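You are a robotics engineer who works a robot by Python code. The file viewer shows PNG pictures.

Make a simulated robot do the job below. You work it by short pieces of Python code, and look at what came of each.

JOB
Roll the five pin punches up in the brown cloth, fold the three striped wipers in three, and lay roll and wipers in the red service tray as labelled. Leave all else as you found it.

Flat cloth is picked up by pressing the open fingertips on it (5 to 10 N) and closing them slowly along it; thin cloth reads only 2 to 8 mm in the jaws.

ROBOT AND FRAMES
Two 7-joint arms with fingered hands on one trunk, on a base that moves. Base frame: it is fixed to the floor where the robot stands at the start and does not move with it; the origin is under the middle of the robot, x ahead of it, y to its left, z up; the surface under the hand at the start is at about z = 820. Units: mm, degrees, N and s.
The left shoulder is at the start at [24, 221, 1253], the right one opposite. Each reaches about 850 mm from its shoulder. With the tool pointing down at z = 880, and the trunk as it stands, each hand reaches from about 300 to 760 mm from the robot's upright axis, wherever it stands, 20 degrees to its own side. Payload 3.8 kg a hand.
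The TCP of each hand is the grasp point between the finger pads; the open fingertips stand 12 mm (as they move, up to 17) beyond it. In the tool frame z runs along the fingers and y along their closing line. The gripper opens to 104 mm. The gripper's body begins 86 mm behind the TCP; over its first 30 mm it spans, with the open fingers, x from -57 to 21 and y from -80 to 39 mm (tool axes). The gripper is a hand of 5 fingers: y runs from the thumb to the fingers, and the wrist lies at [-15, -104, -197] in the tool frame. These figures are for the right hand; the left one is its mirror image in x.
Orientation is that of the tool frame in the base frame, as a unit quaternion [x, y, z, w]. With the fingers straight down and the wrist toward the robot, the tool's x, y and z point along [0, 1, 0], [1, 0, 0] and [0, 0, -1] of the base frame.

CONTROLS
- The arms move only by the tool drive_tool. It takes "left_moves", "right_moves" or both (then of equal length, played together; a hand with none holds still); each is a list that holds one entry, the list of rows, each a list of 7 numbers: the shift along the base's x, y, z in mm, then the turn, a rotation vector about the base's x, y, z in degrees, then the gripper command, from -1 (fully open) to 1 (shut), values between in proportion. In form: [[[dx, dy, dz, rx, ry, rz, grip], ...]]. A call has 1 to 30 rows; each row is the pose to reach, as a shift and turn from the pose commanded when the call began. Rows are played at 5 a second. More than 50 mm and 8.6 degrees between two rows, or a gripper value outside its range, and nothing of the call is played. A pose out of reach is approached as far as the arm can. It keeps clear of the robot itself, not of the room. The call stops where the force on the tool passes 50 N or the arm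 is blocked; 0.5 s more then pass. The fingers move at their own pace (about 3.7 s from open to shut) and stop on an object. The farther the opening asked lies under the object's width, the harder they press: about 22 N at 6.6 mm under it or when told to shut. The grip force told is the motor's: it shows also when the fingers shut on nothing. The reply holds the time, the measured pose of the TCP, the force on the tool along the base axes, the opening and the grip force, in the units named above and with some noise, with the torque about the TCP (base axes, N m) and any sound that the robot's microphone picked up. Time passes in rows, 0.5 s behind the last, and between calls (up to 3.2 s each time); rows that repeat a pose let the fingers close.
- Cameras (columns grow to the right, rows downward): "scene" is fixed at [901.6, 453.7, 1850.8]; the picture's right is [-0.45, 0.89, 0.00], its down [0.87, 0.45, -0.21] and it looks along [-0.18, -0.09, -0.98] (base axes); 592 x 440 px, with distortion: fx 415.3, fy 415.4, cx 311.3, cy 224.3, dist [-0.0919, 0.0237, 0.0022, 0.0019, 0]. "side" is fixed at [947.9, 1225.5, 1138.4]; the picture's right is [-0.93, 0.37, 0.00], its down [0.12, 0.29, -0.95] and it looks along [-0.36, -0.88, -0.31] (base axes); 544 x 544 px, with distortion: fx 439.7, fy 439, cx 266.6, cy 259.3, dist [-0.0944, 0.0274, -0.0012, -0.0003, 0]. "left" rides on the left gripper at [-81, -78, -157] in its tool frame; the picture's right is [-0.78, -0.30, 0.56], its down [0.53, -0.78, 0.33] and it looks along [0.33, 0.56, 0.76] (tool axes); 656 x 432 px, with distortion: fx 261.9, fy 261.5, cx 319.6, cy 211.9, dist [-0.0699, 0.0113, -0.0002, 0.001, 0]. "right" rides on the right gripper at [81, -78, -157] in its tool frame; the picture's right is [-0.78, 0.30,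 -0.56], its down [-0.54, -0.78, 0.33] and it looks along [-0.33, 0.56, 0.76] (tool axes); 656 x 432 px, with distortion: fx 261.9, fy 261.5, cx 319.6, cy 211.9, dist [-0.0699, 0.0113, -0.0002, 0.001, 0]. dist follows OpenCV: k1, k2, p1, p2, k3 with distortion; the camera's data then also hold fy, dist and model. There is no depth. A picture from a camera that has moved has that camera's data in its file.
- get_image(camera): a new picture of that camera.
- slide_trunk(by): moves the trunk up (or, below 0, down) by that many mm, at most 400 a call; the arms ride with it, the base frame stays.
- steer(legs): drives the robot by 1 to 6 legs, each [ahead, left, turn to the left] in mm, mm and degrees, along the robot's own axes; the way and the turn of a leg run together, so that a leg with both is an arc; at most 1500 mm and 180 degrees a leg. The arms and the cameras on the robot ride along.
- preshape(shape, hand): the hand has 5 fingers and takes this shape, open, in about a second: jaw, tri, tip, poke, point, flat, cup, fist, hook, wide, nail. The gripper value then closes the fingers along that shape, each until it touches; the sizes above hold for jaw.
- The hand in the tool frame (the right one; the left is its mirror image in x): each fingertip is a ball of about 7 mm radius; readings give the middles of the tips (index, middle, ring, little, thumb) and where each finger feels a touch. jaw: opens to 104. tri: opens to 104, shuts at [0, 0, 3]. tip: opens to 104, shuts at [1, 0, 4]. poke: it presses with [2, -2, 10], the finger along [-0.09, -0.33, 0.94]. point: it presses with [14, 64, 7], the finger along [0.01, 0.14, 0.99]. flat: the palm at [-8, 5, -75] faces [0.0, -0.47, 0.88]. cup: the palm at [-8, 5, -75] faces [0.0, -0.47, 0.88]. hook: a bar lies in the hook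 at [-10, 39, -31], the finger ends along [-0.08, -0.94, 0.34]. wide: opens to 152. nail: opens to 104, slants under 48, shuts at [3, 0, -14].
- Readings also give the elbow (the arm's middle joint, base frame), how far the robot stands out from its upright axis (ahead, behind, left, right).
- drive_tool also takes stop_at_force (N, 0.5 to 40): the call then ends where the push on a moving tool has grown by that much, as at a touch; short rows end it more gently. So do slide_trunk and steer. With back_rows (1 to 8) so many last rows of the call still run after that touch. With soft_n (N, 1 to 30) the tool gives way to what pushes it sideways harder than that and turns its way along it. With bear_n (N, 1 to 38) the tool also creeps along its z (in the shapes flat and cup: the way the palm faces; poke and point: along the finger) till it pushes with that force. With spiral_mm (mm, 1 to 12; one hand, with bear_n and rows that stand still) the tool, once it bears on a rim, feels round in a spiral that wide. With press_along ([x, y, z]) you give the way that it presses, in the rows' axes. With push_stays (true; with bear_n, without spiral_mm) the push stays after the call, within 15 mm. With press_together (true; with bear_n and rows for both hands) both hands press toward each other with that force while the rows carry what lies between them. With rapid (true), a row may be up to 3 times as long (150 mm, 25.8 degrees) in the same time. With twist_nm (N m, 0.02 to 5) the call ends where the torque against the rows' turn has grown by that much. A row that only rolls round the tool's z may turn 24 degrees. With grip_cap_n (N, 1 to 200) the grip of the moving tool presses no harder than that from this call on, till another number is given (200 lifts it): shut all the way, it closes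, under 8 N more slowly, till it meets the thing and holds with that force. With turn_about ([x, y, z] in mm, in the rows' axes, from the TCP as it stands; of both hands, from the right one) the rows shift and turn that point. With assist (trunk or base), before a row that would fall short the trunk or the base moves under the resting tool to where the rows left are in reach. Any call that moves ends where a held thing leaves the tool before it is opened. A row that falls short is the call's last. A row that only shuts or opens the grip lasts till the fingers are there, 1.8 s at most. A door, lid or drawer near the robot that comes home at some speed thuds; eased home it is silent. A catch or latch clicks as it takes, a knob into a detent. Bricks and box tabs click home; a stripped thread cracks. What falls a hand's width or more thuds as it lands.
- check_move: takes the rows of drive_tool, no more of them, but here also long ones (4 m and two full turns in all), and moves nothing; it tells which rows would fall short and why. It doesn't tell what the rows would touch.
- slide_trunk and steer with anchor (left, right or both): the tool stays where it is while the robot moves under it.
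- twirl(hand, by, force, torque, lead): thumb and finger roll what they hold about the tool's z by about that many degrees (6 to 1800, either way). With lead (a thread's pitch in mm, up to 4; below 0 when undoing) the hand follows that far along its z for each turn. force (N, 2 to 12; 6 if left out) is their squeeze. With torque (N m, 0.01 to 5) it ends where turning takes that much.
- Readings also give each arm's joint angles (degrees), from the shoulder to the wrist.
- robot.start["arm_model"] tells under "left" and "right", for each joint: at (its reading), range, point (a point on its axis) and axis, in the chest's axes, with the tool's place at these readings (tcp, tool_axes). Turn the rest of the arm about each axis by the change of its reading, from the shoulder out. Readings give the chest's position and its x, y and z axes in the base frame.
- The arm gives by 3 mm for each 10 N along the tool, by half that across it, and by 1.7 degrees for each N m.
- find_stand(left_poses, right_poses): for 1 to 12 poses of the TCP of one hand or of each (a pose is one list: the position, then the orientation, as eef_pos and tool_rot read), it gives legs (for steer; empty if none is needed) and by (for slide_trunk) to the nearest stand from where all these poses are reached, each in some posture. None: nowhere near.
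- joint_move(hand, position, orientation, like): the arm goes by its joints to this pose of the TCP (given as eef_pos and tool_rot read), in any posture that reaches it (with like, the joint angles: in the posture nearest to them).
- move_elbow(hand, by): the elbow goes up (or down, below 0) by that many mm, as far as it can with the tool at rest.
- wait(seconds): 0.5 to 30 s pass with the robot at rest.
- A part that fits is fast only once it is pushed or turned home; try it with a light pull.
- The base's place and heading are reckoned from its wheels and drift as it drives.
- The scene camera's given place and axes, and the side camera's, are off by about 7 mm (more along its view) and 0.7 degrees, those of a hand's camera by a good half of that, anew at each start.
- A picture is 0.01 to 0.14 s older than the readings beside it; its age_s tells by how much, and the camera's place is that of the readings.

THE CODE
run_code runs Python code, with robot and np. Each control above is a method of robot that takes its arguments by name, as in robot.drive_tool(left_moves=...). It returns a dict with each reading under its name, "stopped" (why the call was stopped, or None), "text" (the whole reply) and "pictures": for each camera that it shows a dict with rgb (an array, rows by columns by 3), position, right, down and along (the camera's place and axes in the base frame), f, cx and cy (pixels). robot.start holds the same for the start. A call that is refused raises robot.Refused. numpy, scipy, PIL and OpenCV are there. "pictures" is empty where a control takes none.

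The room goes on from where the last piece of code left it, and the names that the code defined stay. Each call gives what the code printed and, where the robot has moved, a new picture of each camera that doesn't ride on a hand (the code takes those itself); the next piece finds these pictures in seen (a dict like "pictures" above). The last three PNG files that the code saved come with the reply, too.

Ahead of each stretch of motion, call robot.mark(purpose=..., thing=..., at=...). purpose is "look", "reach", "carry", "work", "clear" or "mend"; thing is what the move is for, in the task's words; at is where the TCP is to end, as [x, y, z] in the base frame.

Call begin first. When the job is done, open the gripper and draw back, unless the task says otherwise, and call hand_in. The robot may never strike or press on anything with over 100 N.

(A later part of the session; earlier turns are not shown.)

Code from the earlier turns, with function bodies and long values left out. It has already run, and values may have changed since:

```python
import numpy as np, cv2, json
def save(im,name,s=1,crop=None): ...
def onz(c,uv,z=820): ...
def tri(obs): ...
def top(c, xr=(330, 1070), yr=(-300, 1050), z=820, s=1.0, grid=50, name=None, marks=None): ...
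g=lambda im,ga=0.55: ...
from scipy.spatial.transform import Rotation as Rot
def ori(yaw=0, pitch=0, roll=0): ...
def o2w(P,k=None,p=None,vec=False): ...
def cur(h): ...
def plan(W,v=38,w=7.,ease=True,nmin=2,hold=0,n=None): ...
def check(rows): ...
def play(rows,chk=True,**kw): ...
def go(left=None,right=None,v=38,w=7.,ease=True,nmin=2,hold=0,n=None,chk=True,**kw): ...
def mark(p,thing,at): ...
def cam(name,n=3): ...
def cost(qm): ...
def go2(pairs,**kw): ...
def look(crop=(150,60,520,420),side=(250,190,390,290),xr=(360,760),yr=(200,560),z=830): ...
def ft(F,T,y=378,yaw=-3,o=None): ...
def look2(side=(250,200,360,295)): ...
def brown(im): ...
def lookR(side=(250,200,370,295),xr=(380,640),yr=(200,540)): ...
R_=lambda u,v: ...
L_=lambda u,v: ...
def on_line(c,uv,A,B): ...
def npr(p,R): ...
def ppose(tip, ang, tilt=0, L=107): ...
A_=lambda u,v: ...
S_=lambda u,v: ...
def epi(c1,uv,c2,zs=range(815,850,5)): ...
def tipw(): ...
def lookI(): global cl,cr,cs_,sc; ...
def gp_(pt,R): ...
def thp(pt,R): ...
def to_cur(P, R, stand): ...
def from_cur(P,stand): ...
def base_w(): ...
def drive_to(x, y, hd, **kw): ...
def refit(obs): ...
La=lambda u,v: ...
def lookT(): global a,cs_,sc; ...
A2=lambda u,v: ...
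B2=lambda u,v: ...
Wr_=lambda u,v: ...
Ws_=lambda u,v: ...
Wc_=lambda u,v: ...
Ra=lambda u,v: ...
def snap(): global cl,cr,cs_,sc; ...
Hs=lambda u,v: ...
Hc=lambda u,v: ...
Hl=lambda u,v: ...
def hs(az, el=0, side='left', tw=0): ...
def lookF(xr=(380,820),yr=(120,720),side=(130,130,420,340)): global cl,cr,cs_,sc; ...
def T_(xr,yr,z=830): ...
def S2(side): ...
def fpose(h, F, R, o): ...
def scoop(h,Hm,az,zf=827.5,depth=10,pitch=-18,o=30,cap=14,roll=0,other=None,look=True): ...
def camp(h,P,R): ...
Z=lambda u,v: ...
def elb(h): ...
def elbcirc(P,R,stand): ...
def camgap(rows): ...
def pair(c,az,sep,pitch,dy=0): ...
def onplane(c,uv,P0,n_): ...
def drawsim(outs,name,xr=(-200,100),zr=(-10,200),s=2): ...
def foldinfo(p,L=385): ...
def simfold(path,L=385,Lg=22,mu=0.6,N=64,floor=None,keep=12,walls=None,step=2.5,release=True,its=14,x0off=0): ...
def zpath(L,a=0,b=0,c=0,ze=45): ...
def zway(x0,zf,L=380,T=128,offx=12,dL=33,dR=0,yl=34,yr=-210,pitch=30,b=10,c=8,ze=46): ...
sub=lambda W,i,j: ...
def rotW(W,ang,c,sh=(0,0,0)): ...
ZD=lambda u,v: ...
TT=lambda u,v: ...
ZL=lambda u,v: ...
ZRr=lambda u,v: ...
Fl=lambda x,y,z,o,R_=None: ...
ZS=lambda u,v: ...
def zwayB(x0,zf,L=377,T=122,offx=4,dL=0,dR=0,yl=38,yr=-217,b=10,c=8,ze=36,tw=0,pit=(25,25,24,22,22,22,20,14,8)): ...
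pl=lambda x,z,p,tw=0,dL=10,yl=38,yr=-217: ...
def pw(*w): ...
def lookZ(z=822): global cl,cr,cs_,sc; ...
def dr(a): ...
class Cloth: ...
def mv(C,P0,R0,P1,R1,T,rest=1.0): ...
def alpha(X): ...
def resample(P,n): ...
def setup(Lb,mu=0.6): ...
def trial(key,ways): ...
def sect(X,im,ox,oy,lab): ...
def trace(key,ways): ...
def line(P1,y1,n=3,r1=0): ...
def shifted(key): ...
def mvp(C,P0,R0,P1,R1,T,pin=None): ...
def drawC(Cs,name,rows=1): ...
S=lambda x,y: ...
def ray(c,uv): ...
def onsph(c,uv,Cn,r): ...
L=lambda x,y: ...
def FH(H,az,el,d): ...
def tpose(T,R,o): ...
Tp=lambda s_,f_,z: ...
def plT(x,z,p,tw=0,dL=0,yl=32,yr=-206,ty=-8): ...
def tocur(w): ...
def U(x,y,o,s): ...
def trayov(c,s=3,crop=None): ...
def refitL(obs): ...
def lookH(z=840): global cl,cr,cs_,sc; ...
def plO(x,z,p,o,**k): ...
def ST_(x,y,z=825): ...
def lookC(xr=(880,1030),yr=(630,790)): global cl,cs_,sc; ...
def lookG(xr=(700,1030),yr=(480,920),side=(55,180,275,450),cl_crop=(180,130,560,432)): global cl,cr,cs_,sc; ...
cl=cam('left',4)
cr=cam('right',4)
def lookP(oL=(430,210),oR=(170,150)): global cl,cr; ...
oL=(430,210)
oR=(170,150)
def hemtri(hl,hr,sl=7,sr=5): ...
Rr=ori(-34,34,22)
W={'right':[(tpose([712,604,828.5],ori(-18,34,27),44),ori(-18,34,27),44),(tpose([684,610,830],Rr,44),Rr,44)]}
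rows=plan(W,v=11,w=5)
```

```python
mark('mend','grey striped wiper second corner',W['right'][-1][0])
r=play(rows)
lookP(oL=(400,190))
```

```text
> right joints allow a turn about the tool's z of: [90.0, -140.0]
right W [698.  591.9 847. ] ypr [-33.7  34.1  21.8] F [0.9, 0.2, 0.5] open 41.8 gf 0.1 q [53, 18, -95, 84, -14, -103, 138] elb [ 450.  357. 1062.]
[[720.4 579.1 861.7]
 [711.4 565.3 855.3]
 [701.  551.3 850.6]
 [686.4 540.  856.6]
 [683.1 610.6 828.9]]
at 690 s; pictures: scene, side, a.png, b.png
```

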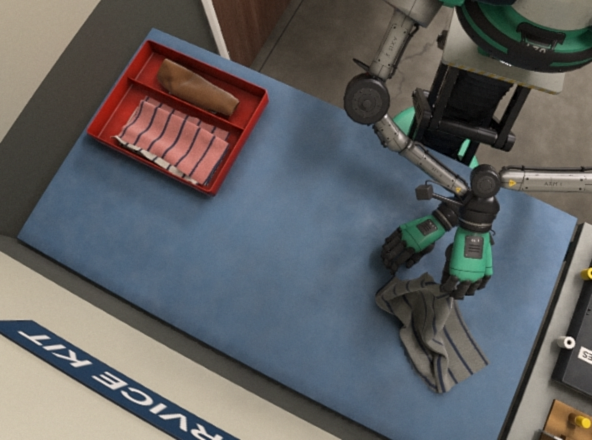

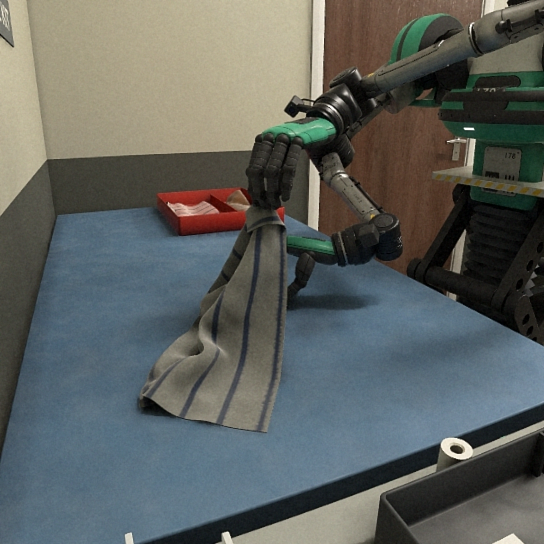

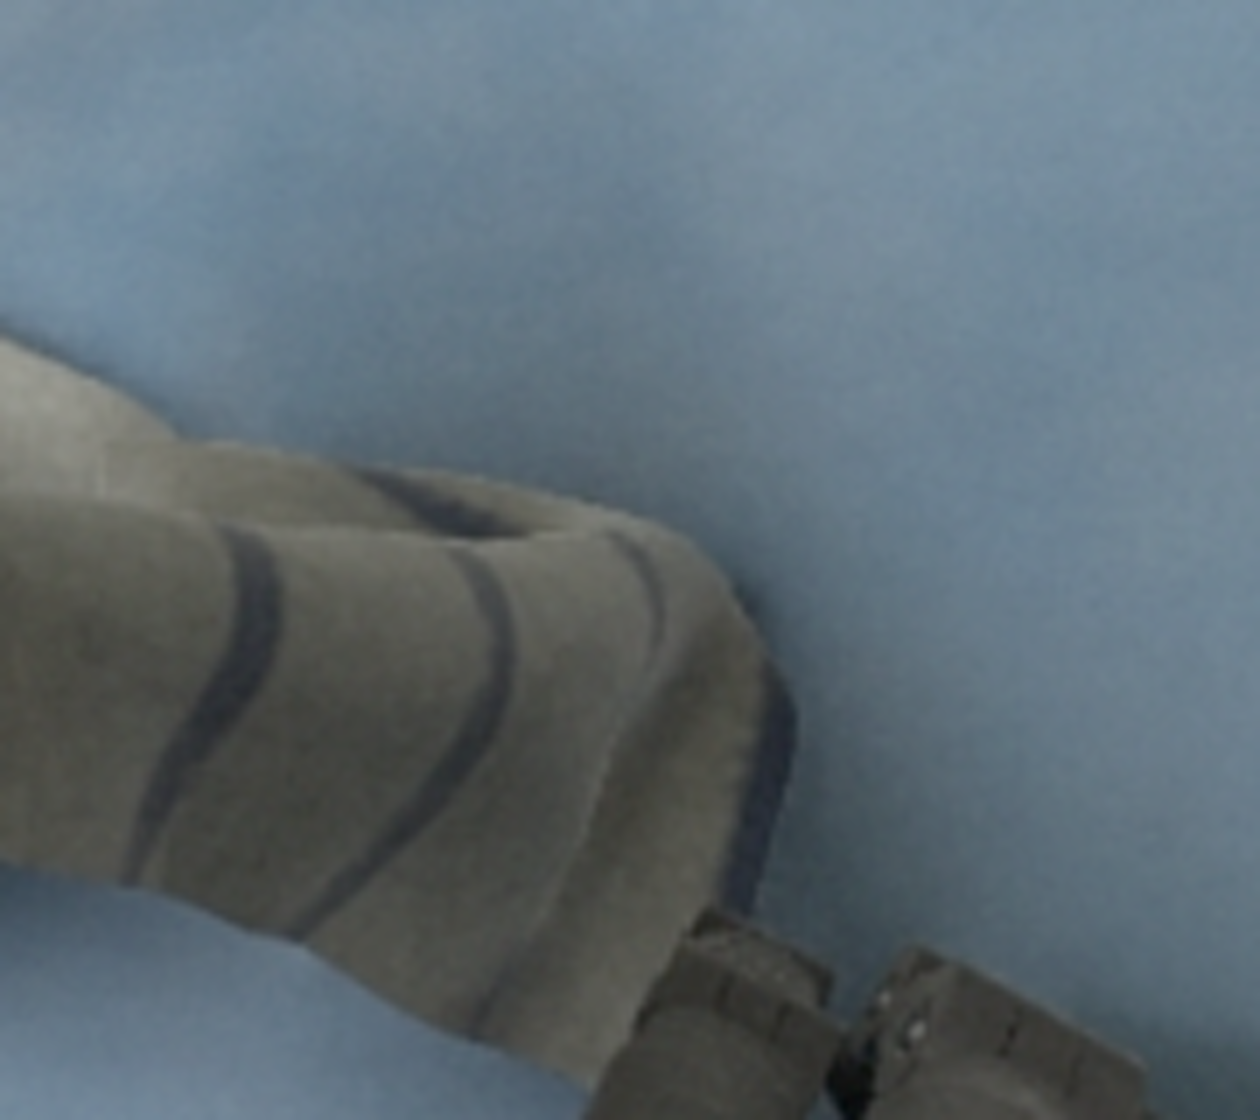

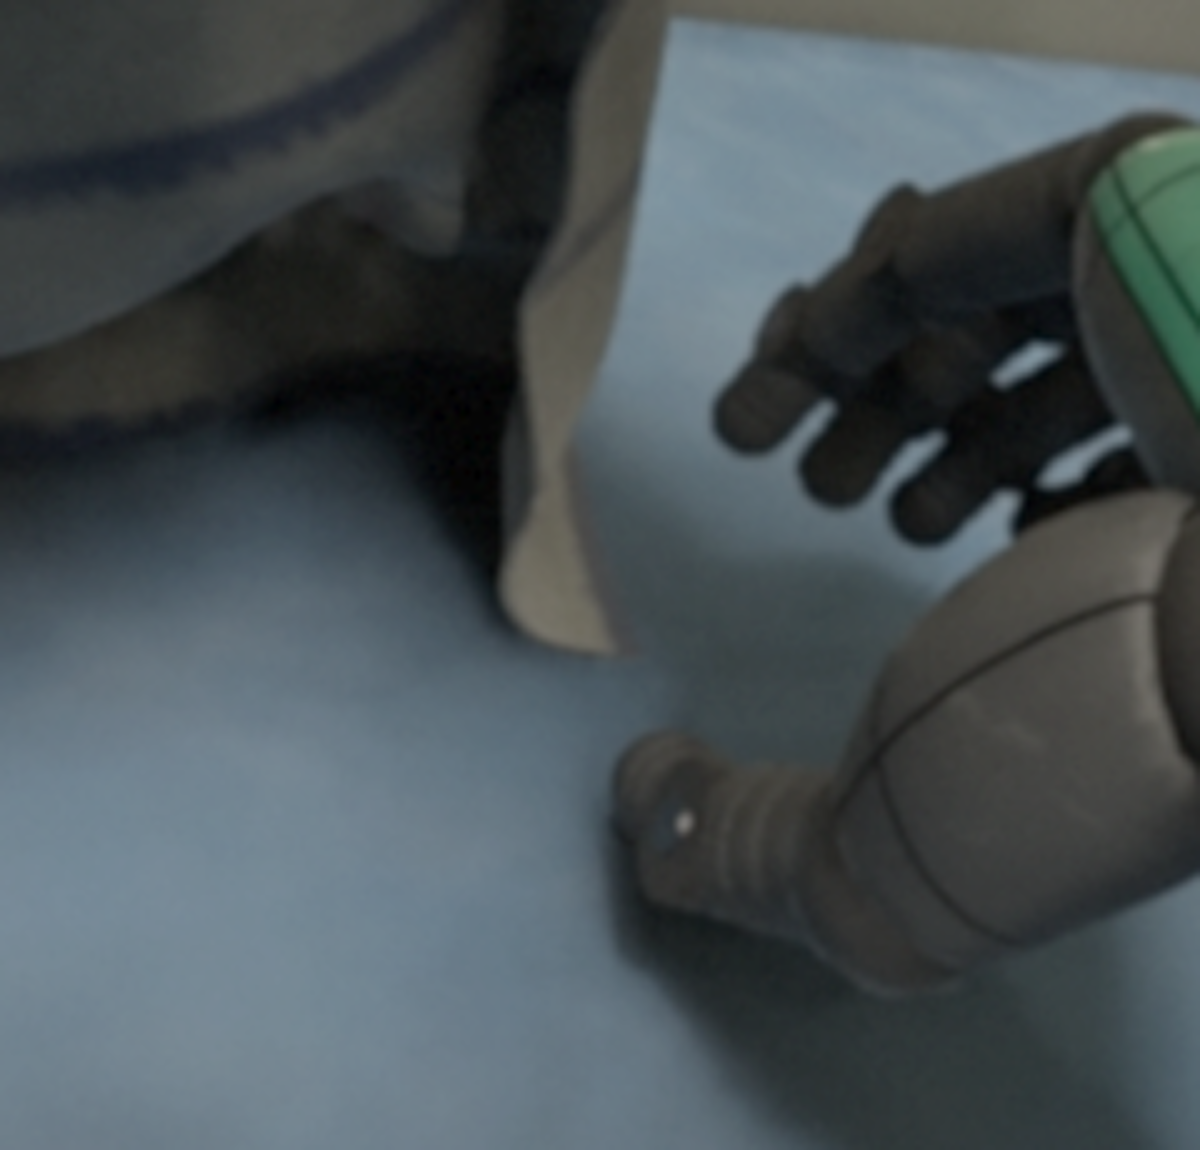

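```python
oL=(400,190)
hemtri([(592,1088),(535,1062),(475,1038),(390,995),(295,938),(130,885)],[(640,652),(590,653),(540,640),(505,610),(502,570),(520,520),(535,470),(528,400),(520,320),(555,240),(572,100),(600,30)])
for uv in [(642,652),(590,653),(540,640),(505,610)]: print(uv,onz(cr,U(*uv,oR,5),818),onz(cr,U(*uv,oR,5),824))
print(tri([(cl,U(795,715,oL,7)),(cr,U(580,450,oR,5))]))
print(onz(cl,U(795,715,oL,7),818),onz(cl,U(750,910,oL,7),818))
sc=cam('scene',5)
top(dict(sc,rgb=g(sc['rgb'],.7)),xr=(670,850),yr=(530,730),z=825,s=6,grid=10,name='c.png')
```

```text
(592, 1088) (np.float64(0.04000000000000001), array([717.4, 602.4, 820.3]))
(535, 1062) (np.float64(0.04000000000000001), array([720.8, 609. , 822.6]))
(475, 1038) (np.float64(0.04000000000000001), array([722.2, 615. , 829.4]))
(390, 995) (np.float64(0.04000000000000001), array([719.9, 618.3, 857.3]))
(295, 938) (np.float64(0.16000000000000003), array([721.6, 624.2, 876.3]))
(130, 885) (np.float64(0.04000000000000001), array([715.5, 630.6, 915.3]))
(642, 652) [715.1 590.1 818. ] [710.3 595.3 824. ]
(590, 653) [717.8 598.7 818. ] [712.8 603.6 824. ]
(540, 640) [723.1 605.2 818. ] [717.9 609.7 824. ]
(505, 610) [731.1 607.2 818. ] [725.6 611.7 824. ]
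(array([771.6, 566.7, 814.7]), [array([-0.3, -0.2]), array([0.2, 0.2])])
[769.9 566.2 818. ] [741.7 578.1 818. ]
at 690 s; pictures: c.png
```

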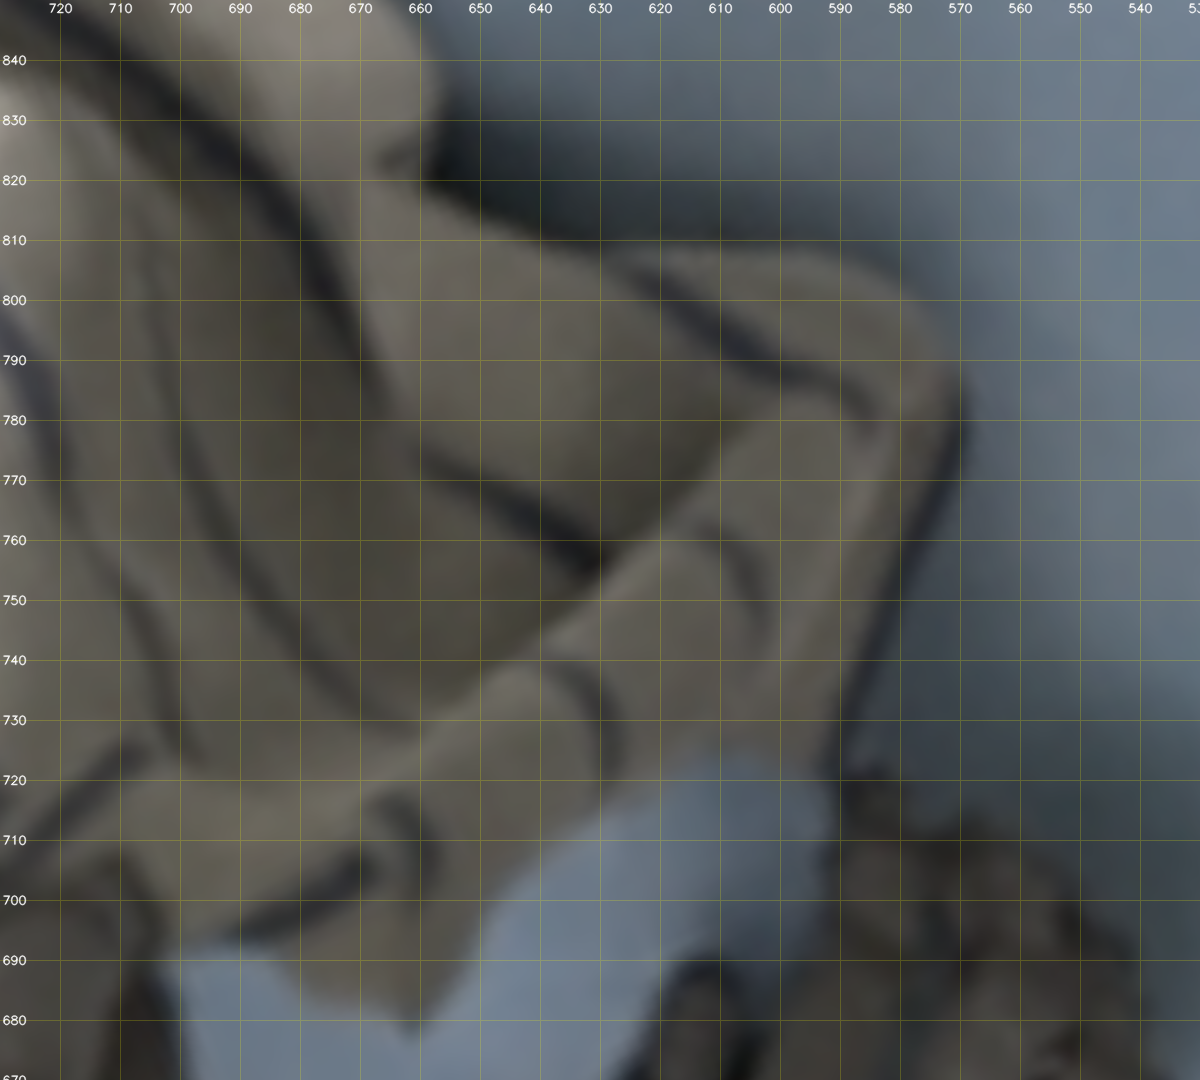

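```python
Rr=ori(-30,36,44); o=50
d_=np.array([0.906,-0.423,0]); T0=np.array([730.5,628.5,828.5])
for k,v in dict(index=[6,7+o/2,4],middle=[-11,7+o/2,4],ring=[-28,8+o/2,0],little=[-43,6+o/2,-16],palm=[-58,-40,-86],flange=[-55,-80,-150],wrist=[-15,-104,-197],cam=[81,-78,-157]).items():
    print(k,tpose(T0+14*d_,Rr,o)+Rr.apply(v))
W={'right':[(tpose([690,632,831],ori(-32,35,33),47),ori(-32,35,33),47),(tpose(T0-24*d_,Rr,o),Rr,o),(tpose(T0-8*d_,Rr,o),Rr,o),(tpose(T0+14*d_,Rr,o),Rr,o)]}
rows=plan(W,v=8,w=4)
print(len(rows['right']),check(rows),camgap(rows))
P0,R0=cur('right')
for rw in rows['right']:
    P=P0+o2w(rw[:3],vec=True); Rk=Rot.from_rotvec(np.radians(o2w(rw[3:6],vec=True)))*R0
    print(P+Rk.apply([0,-7-o/2,3]),P+Rk.apply([6,7+o/2,4]))
```

```text
index [777.9 578.  859.1]
middle [771.8 567.4 847.3]
ring [763.  555.3 838.3]
little [744.  544.4 836.3]
palm [648.  575.4 836.6]
flange [578.7 595.2 859. ]
wrist [544.  629.3 904. ]
cam [623.1 677.1 958.4]
12 every row is in reach (array([246., 246., 245., 241., 238., 235., 232., 228., 225., 222., 220., 219.]), array([177., 174., 171., 170., 171., 172., 173., 174., 176., 178., 180., 181.]))
[681.9 615.3 828.4] [721.9 578.9 863.1]
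[683.8 623.7 829.2] [722.8 585.8 863.5]
[687.  630.6 829.9] [724.9 591.1 863.7]
[691.  634.1 830.3] [727.8 593.1 863.4]
[697.6 636.6 829.4] [733.5 594.  861.5]
[705.5 638.2 828.4] [740.6 594.3 859.5]
[712.7 637.7 828.5] [747.5 593.1 859.1]
[720.  633.7 828.5] [754.7 589.1 859.1]
[727.1 630.1 828.5] [761.8 585.5 859.1]
[734.3 626.7 828.5] [769.  582.2 859.1]
[740.8 623.7 828.5] [775.5 579.1 859.1]
[743.2 622.6 828.5] [777.9 578.  859.1]
at 690 s; pictures: scene, side
```

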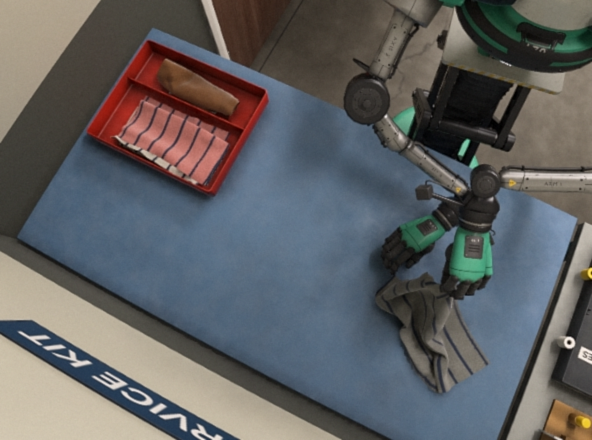

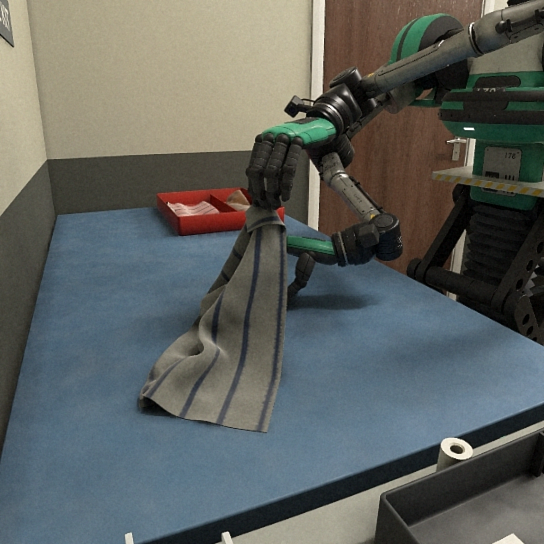

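```python
for k,a_,b_ in [('s5 bulge',(505,640),(750,603)),('s5 end',(455,553),(762,614)),('s6 bulge',(660,605),(778,584)),('s6 end',(612,535),(787,594)),('s4 bulge',(262,610),(725,628)),('s4 end',(235,532),(739,640))]:
    print(k,tri([(cl,U(*a_,oL,7)),(sc,ST_(*b_))]))
Rr=ori(-35,36,44); o=60
d_=np.r_[np.cos(np.radians(-33)),np.sin(np.radians(-33)),0]; T0=np.array([731.5,627.5,828.5])
W={'right':[(tpose([692,634,831],ori(-34,35,33),53),ori(-34,35,33),53),(tpose(T0-22*d_,Rr,o),Rr,o),(tpose(T0-8*d_,Rr,o),Rr,o),(tpose(T0+14*d_,Rr,o),Rr,o)]}
rows=plan(W,v=8,w=4)
print(len(rows['right']),check(rows),camgap(rows))
for rw in rows['right']:
    P=P0+o2w(rw[:3],vec=True); Rk=Rot.from_rotvec(np.radians(o2w(rw[3:6],vec=True)))*R0
    print(P+Rk.apply([0,-7-o/2,3]),P+Rk.apply([6,7+o/2,4]))
```

```text
s5 bulge (array([758. , 593.5, 879.5]), [array([-1.5,  0.2]), array([-0.6, -0.2])])
s5 end (array([770.1, 600.3, 882.9]), [array([-4.9,  0.8]), array([-1.8, -0.7])])
s6 bulge (array([779.8, 580. , 840.1]), [array([-2.2,  0.2]), array([-0.8, -0.4])])
s6 end (array([789.3, 586.2, 846.2]), [array([-5. ,  0.5]), array([-1.9, -0.9])])
s4 bulge (array([742.4, 609.4, 926.9]), [array([-1.1,  0.3]), array([-0.4, -0.1])])
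s4 end (array([755.3, 617. , 923.2]), [array([-5.5,  1.4]), array([-2.2, -0.5])])
12 every row is in reach (array([246., 246., 246., 242., 239., 236., 234., 230., 226., 223., 221., 220.]), array([177., 173., 170., 169., 170., 171., 172., 174., 176., 179., 181., 182.]))
[679.5 618.7 826.1] [725.  575.6 866. ]
[682.5 627.5 827.6] [726.4 582.4 867. ]
[686.9 634.5 828.8] [729.  587.1 867.5]
[692.2 636.9 829.4] [732.4 587.3 867.3]
[699.8 638.  828.9] [737.9 586.  865.8]
[708.5 639.  828.3] [744.6 584.8 863.9]
[715.9 638.7 828.5] [750.9 583.2 863.4]
[722.3 633.7 828.5] [757.3 578.3 863.4]
[728.7 629.3 828.5] [763.7 573.9 863.4]
[735.2 625.1 828.5] [770.2 569.7 863.4]
[741.1 621.3 828.5] [776.1 565.8 863.4]
[743.2 619.9 828.5] [778.2 564.4 863.4]
at 690 s; pictures: scene, side
```

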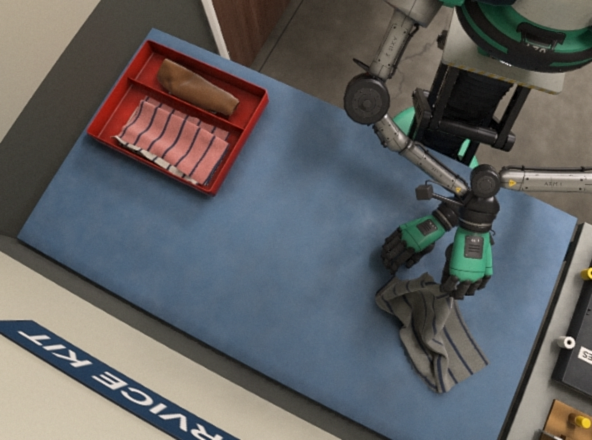

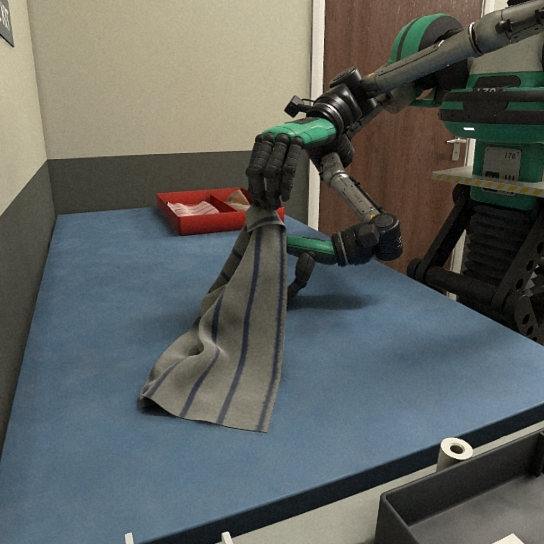

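```python
mark('reach','grey striped wiper second corner',W['right'][-1][0])
r=play(rows)
lookP(oL=(400,190))
```

```text
> right joints allow a turn about the tool's z of: [80.0, -180.0]
right W [756.7 590.  846.1] ypr [-35.1  36.2  43.9] F [0.7, 0.3, 0.7] open 59.0 gf 0.0 q [47, 16, -87, 72, -27, -91, 157] elb [ 434.  364. 1044.]
[[778.  564.3 863.8]
 [771.2 554.3 851.8]
 [761.8 544.3 842.8]
 [745.8 531.9 840.5]
 [743.3 620.4 827.8]]
at 692 s; pictures: scene, side, a.png, b.png
```

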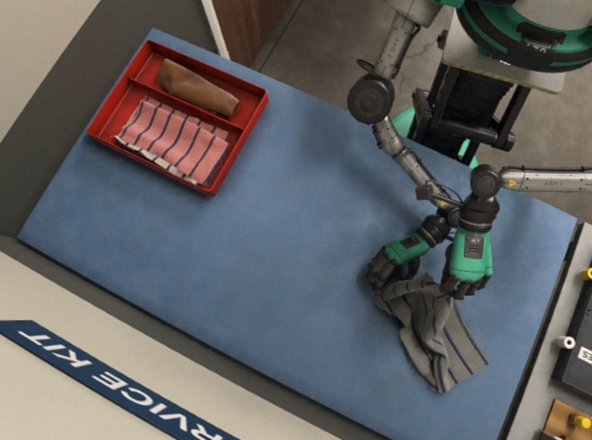

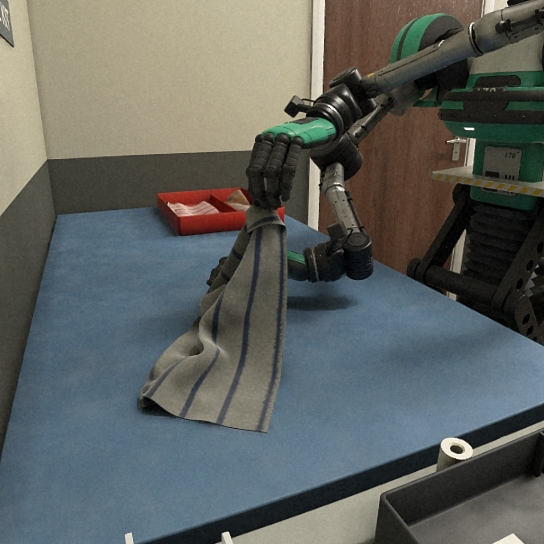

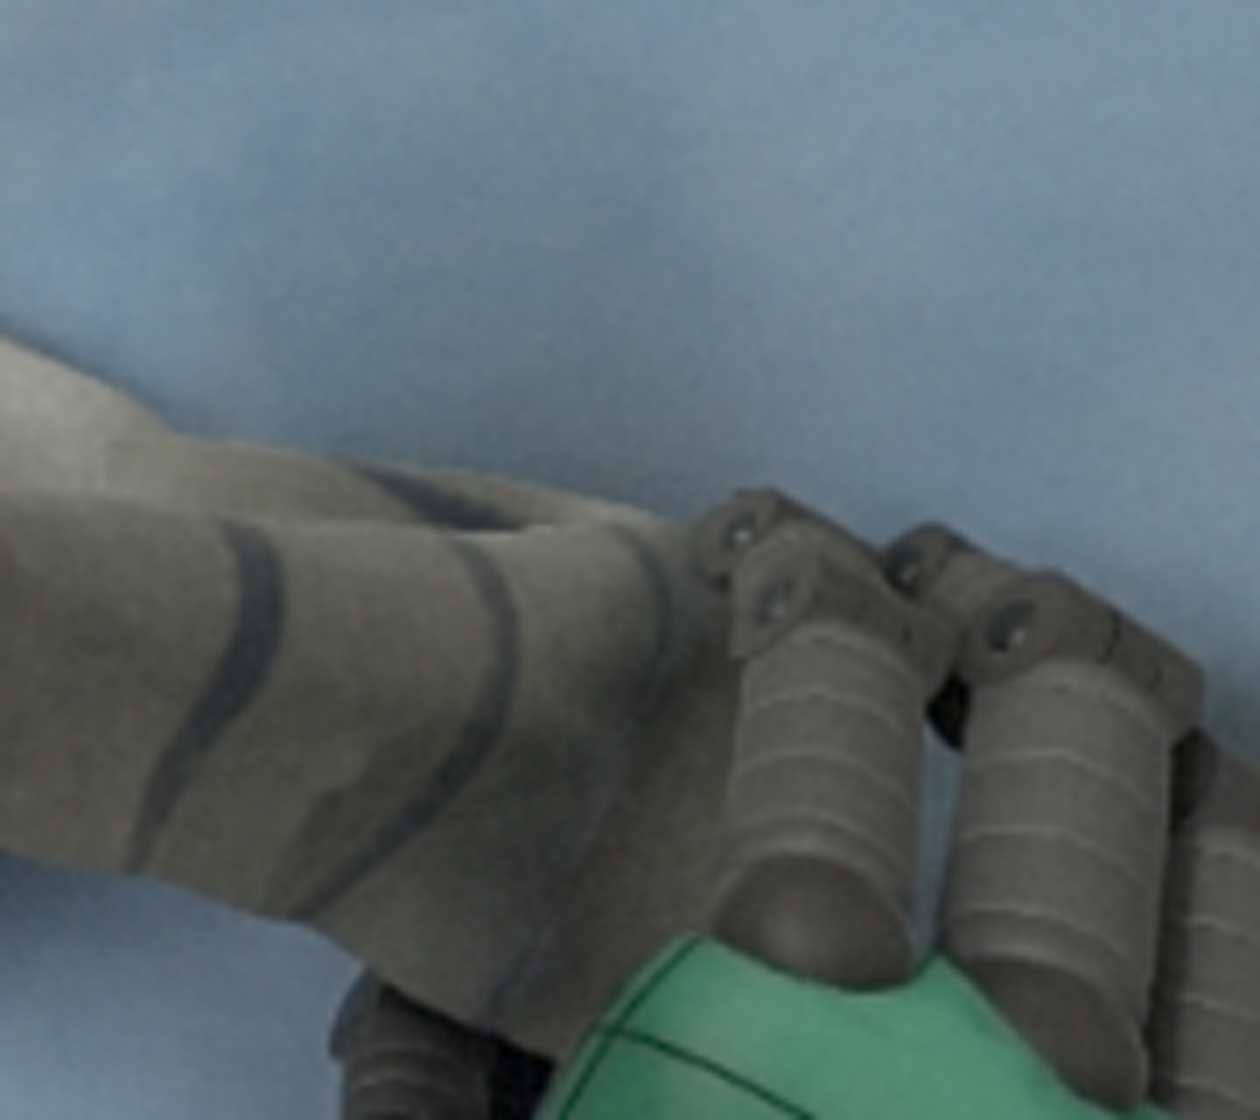

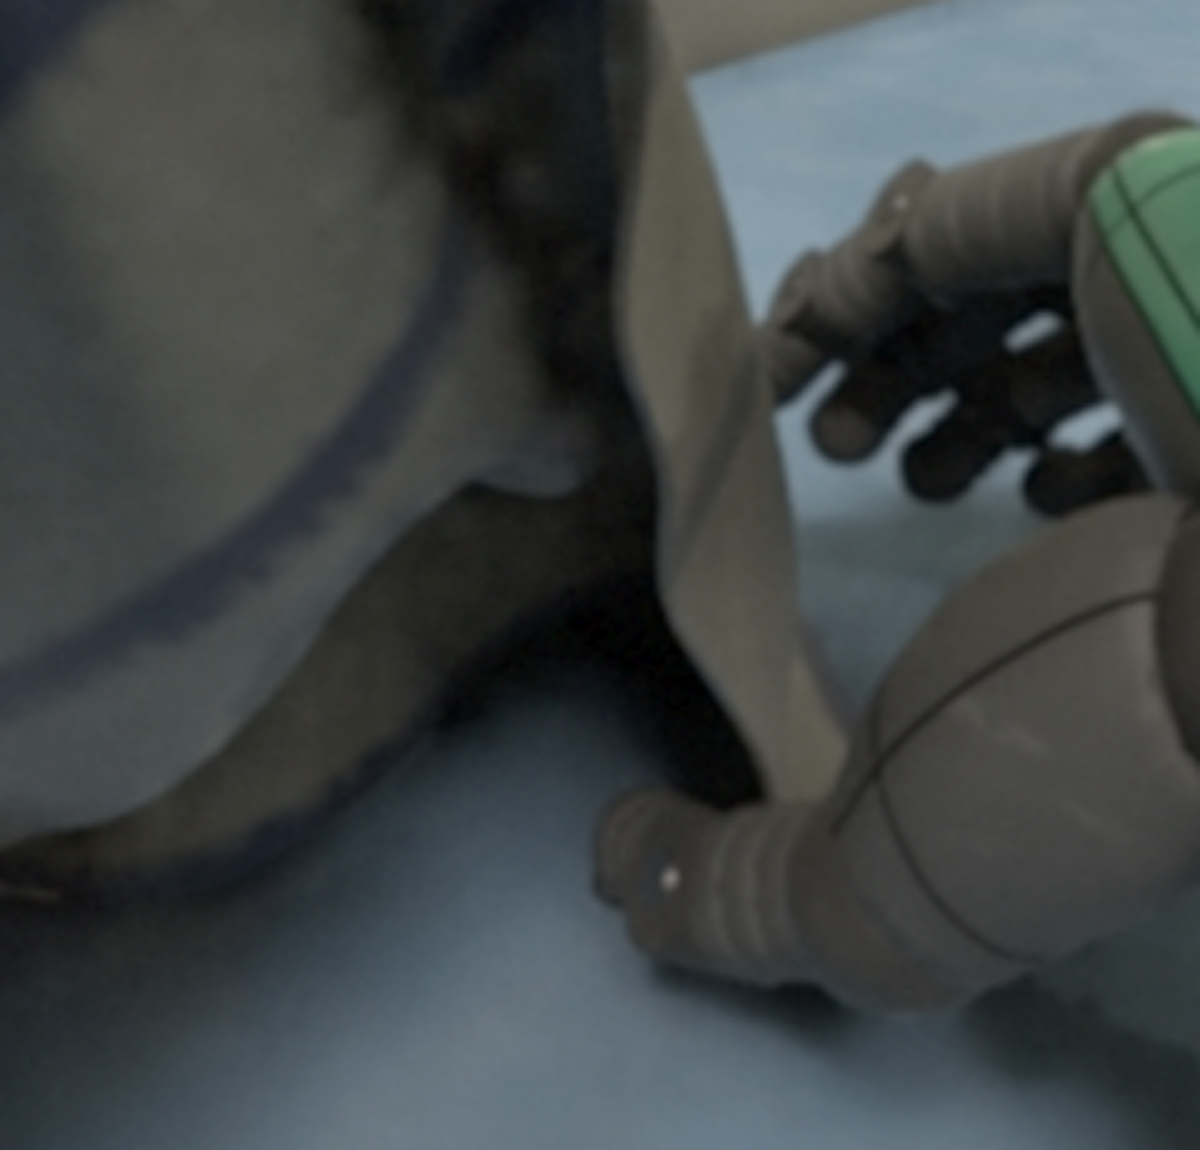

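```python
Rr=ori(-35,36,42); o=44
W={'left':[([721,658,1023],None,None)],'right':[(tpose([737,619,830],Rr,o),Rr,o)]}
r=go(**W,n=5,ease=False,hold=1)
lookP(oL=(400,190))
```

```text
> left joints allow a turn about the tool's z of: [70.0, -100.0]
  > right joints allow a turn about the tool's z of: [80.0, -180.0]
left W [ 721.4  658.4 1023. ] ypr [19.9 20.1  0.1] F [0.6, -0.2, 0.1] open 6.5 gf 22.0 q [99, 13, -108, 95, 36, -81, 105] elb [ 420.  903. 1269.]
right W [748.2 595.7 844.4] ypr [-35.   35.7  42.2] F [0.9, 0.3, 0.8] open 42.5 gf 0.1 q [47, 16, -87, 73, -27, -92, 155] elb [ 432.  365. 1042.]
[[765.7 577.7 858.1]
 [758.8 566.9 847.3]
 [750.  555.4 839.6]
 [734.3 543.1 836.6]
 [738.  618.9 830.9]]
at 694 s; pictures: scene, side, a.png, b.png
```

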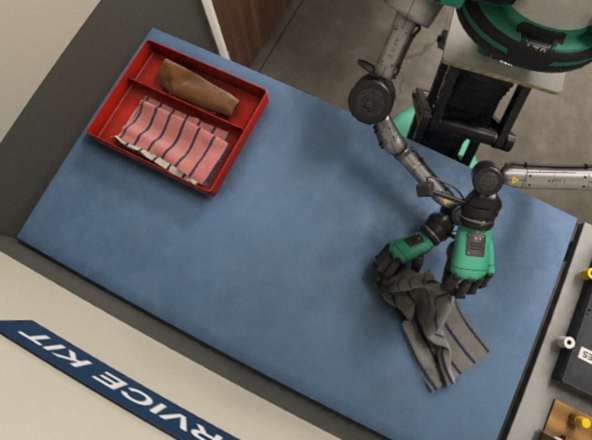

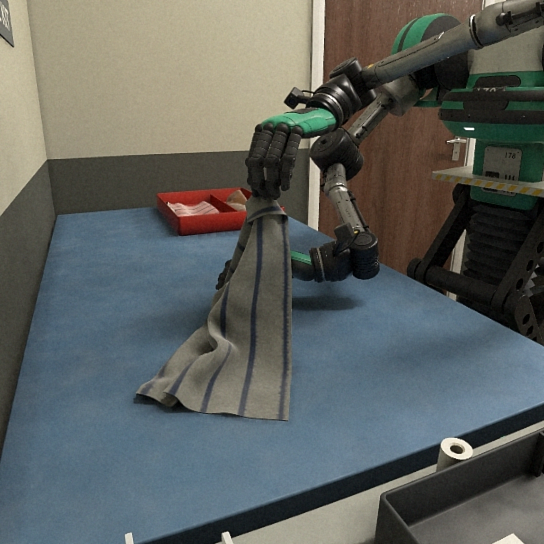

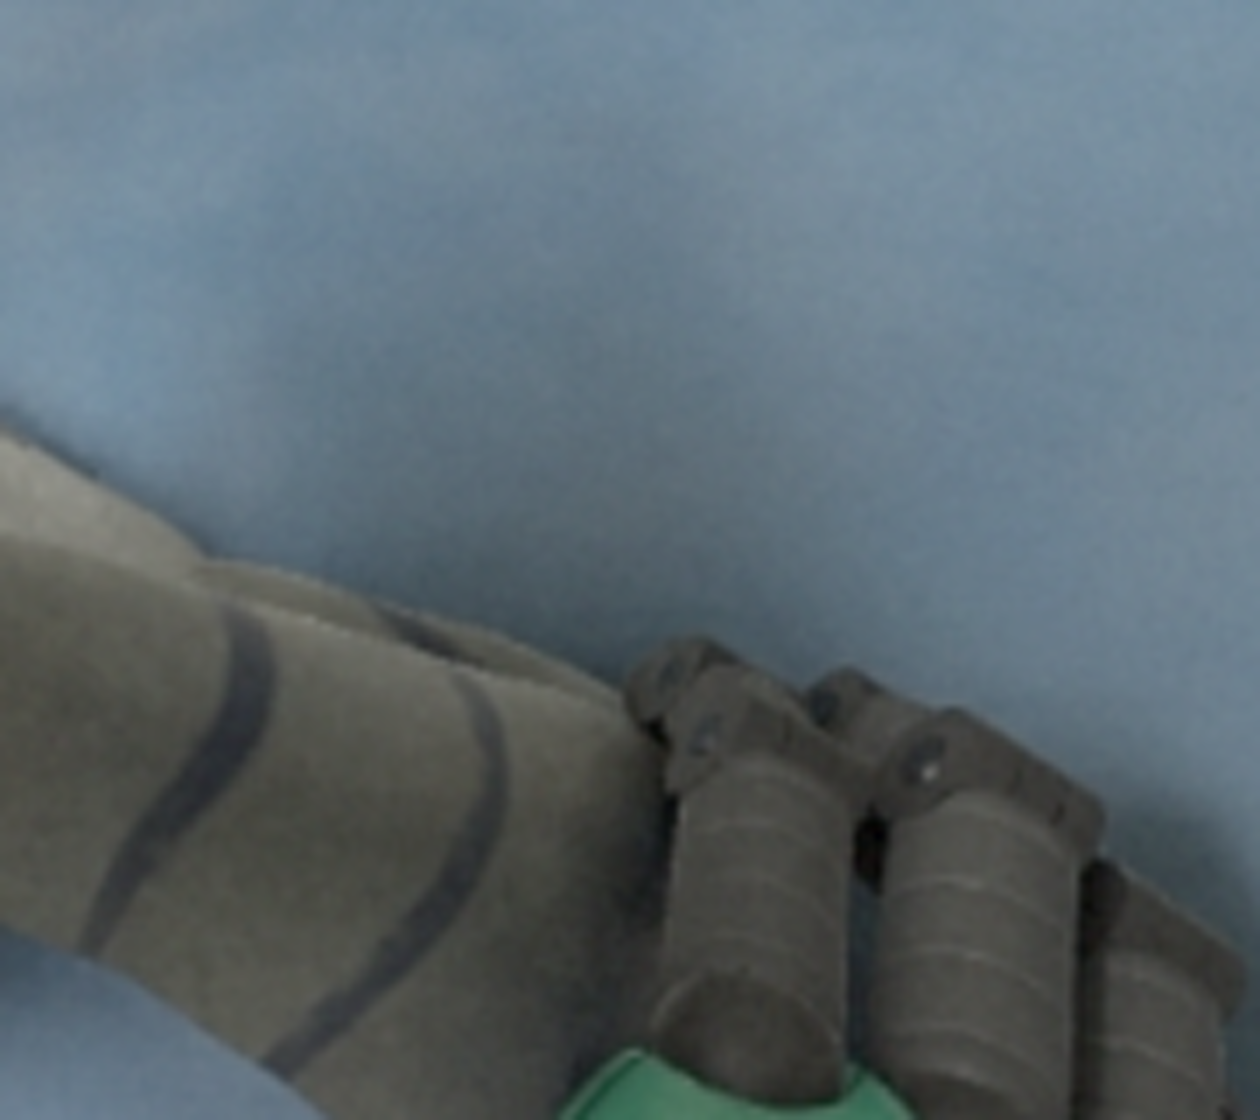

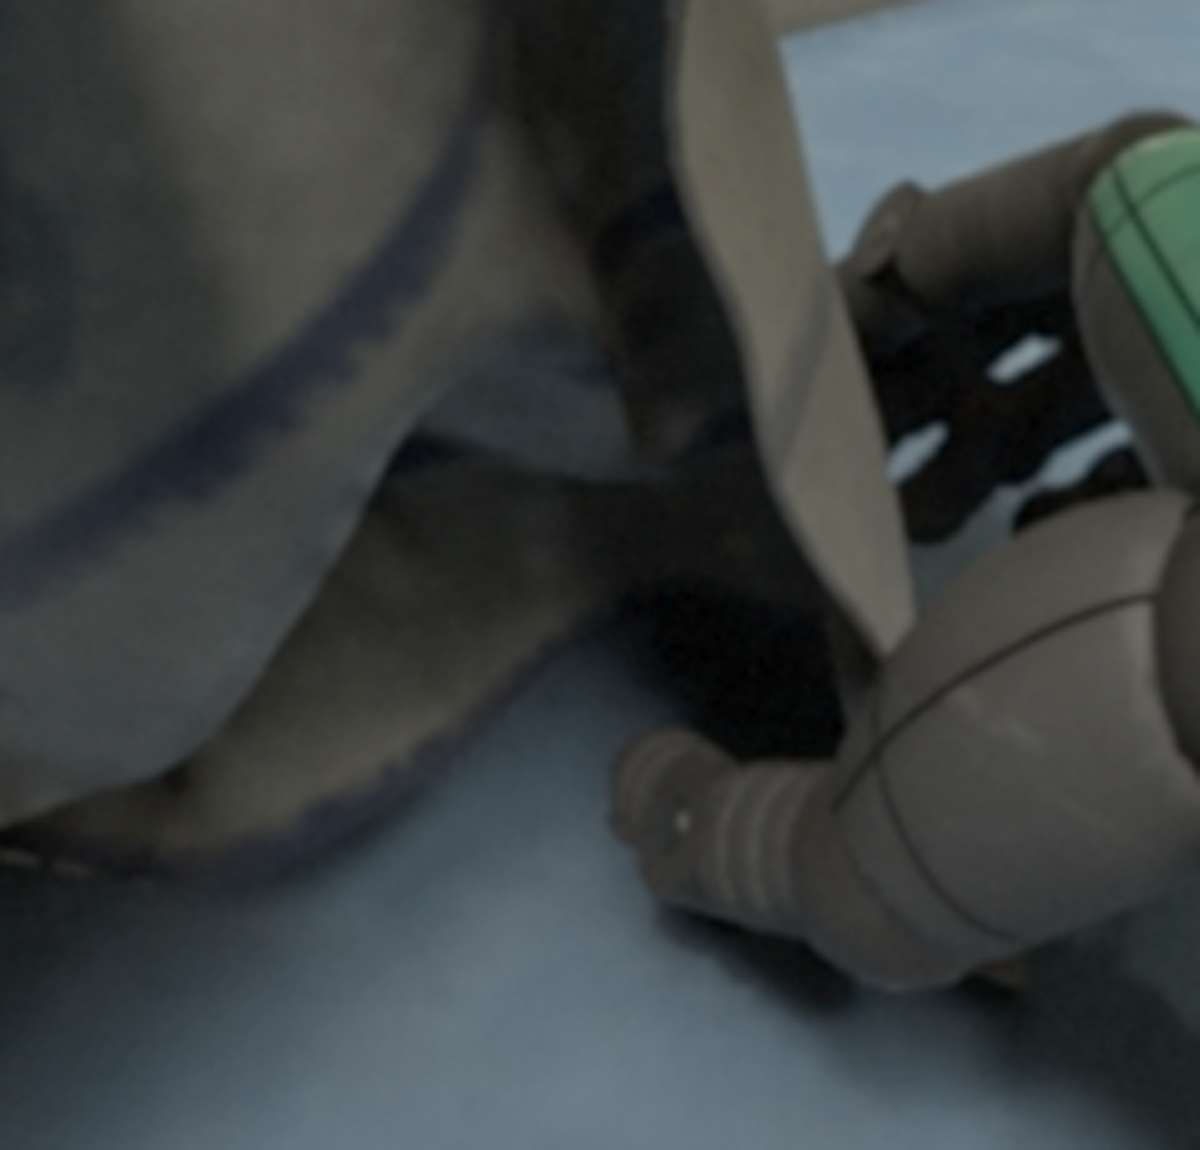

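```python
oL=(400,270)
save(g(cl['rgb'],.65),'a.png',7,crop=(400,270,580,430))
save(g(cr['rgb'],.6),'b.png',8,crop=(270,240,410,380))
for z in (818,822,826): print(onz(cr,U(1028,988,oR,5),z))
```

```text
[689.5 602.4 818. ]
[687.7 604.8 822. ]
[686.  607.2 826. ]
at 694 s; pictures: a.png, b.png
```

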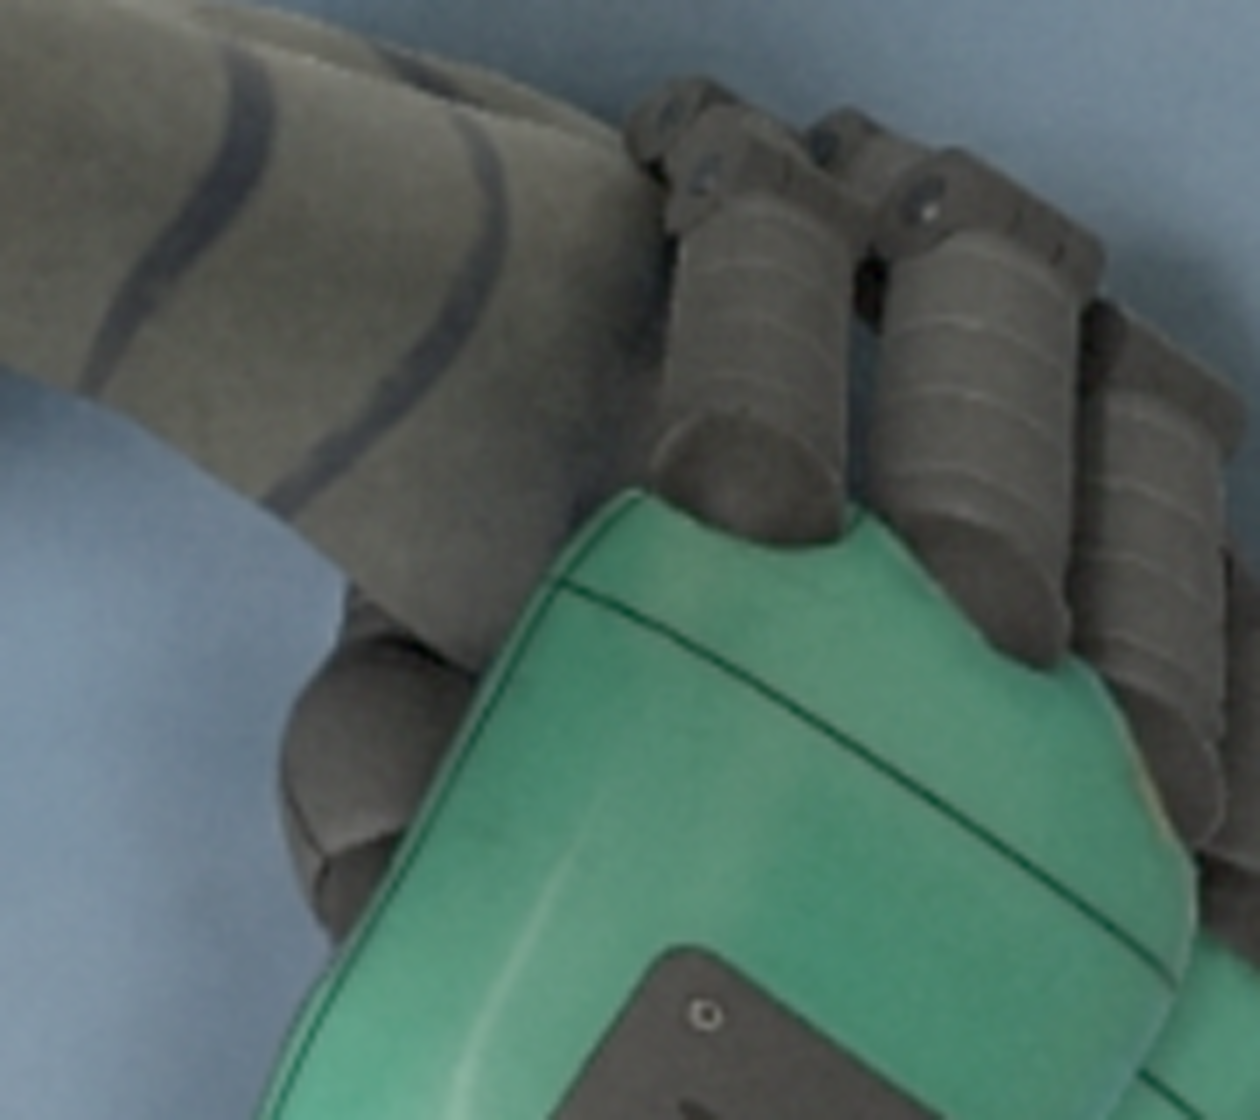

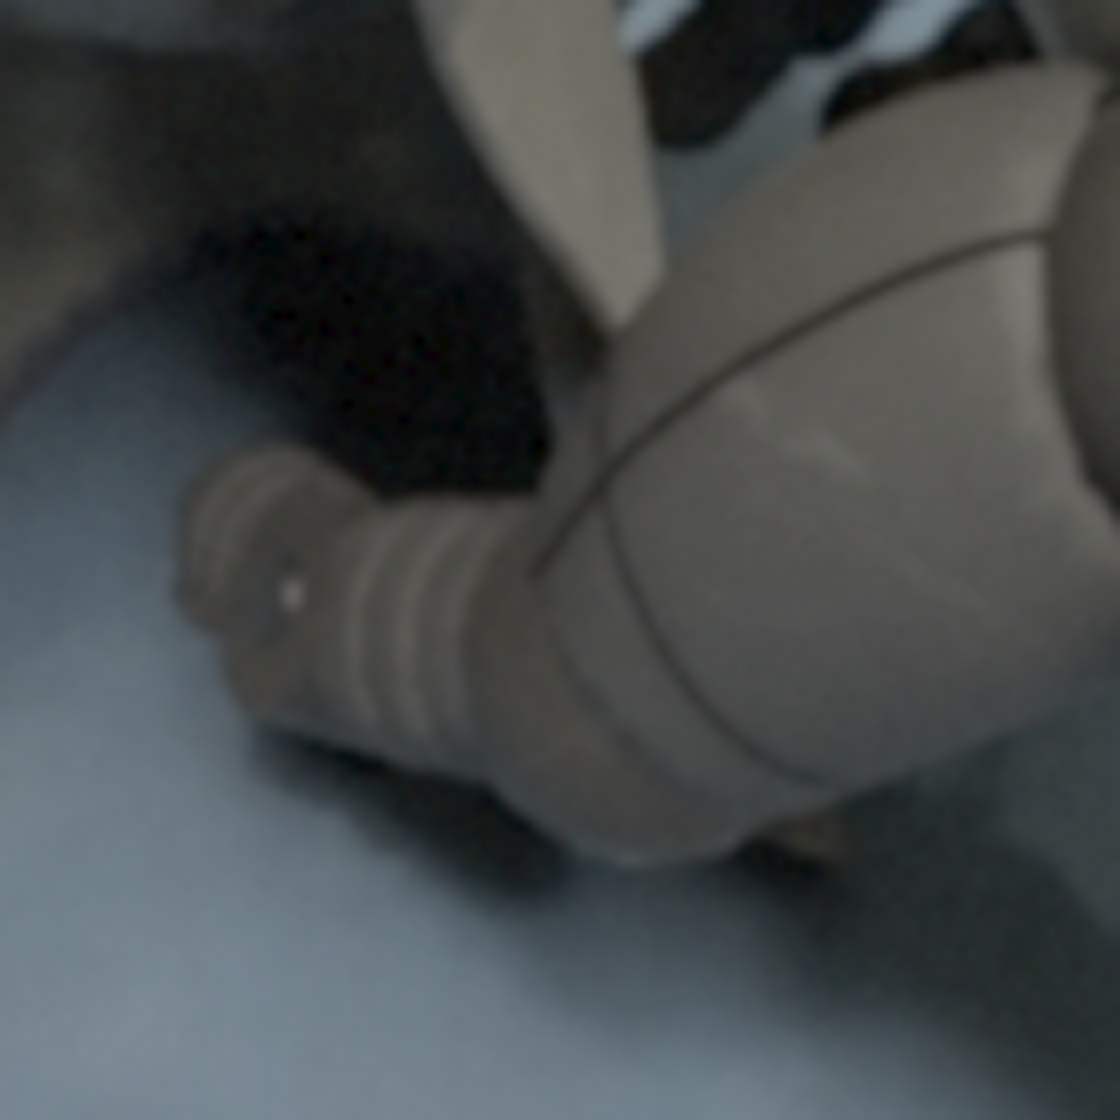

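```python
Rr=ori(-33,36,40); o=40
r=go(right=[(tpose([709,628,829.5],Rr,o),Rr,o)],v=6)
lookP(oL=(400,270))
```

```text
> right joints allow a turn about the tool's z of: [80.0, -170.0]
right W [719.  606.7 843.2] ypr [-32.9  36.1  39.6] F [0.7, 0.0, 0.7] open 39.6 gf 0.2 q [46, 16, -88, 78, -28, -95, 152] elb [ 427.  361. 1037.]
[[737.2 590.8 856.8]
 [730.4 579.5 845.8]
 [720.9 568.  838.7]
 [705.6 554.9 836.9]
 [707.6 628.1 828.5]]
at 696 s; pictures: scene, side, a.png, b.png
```

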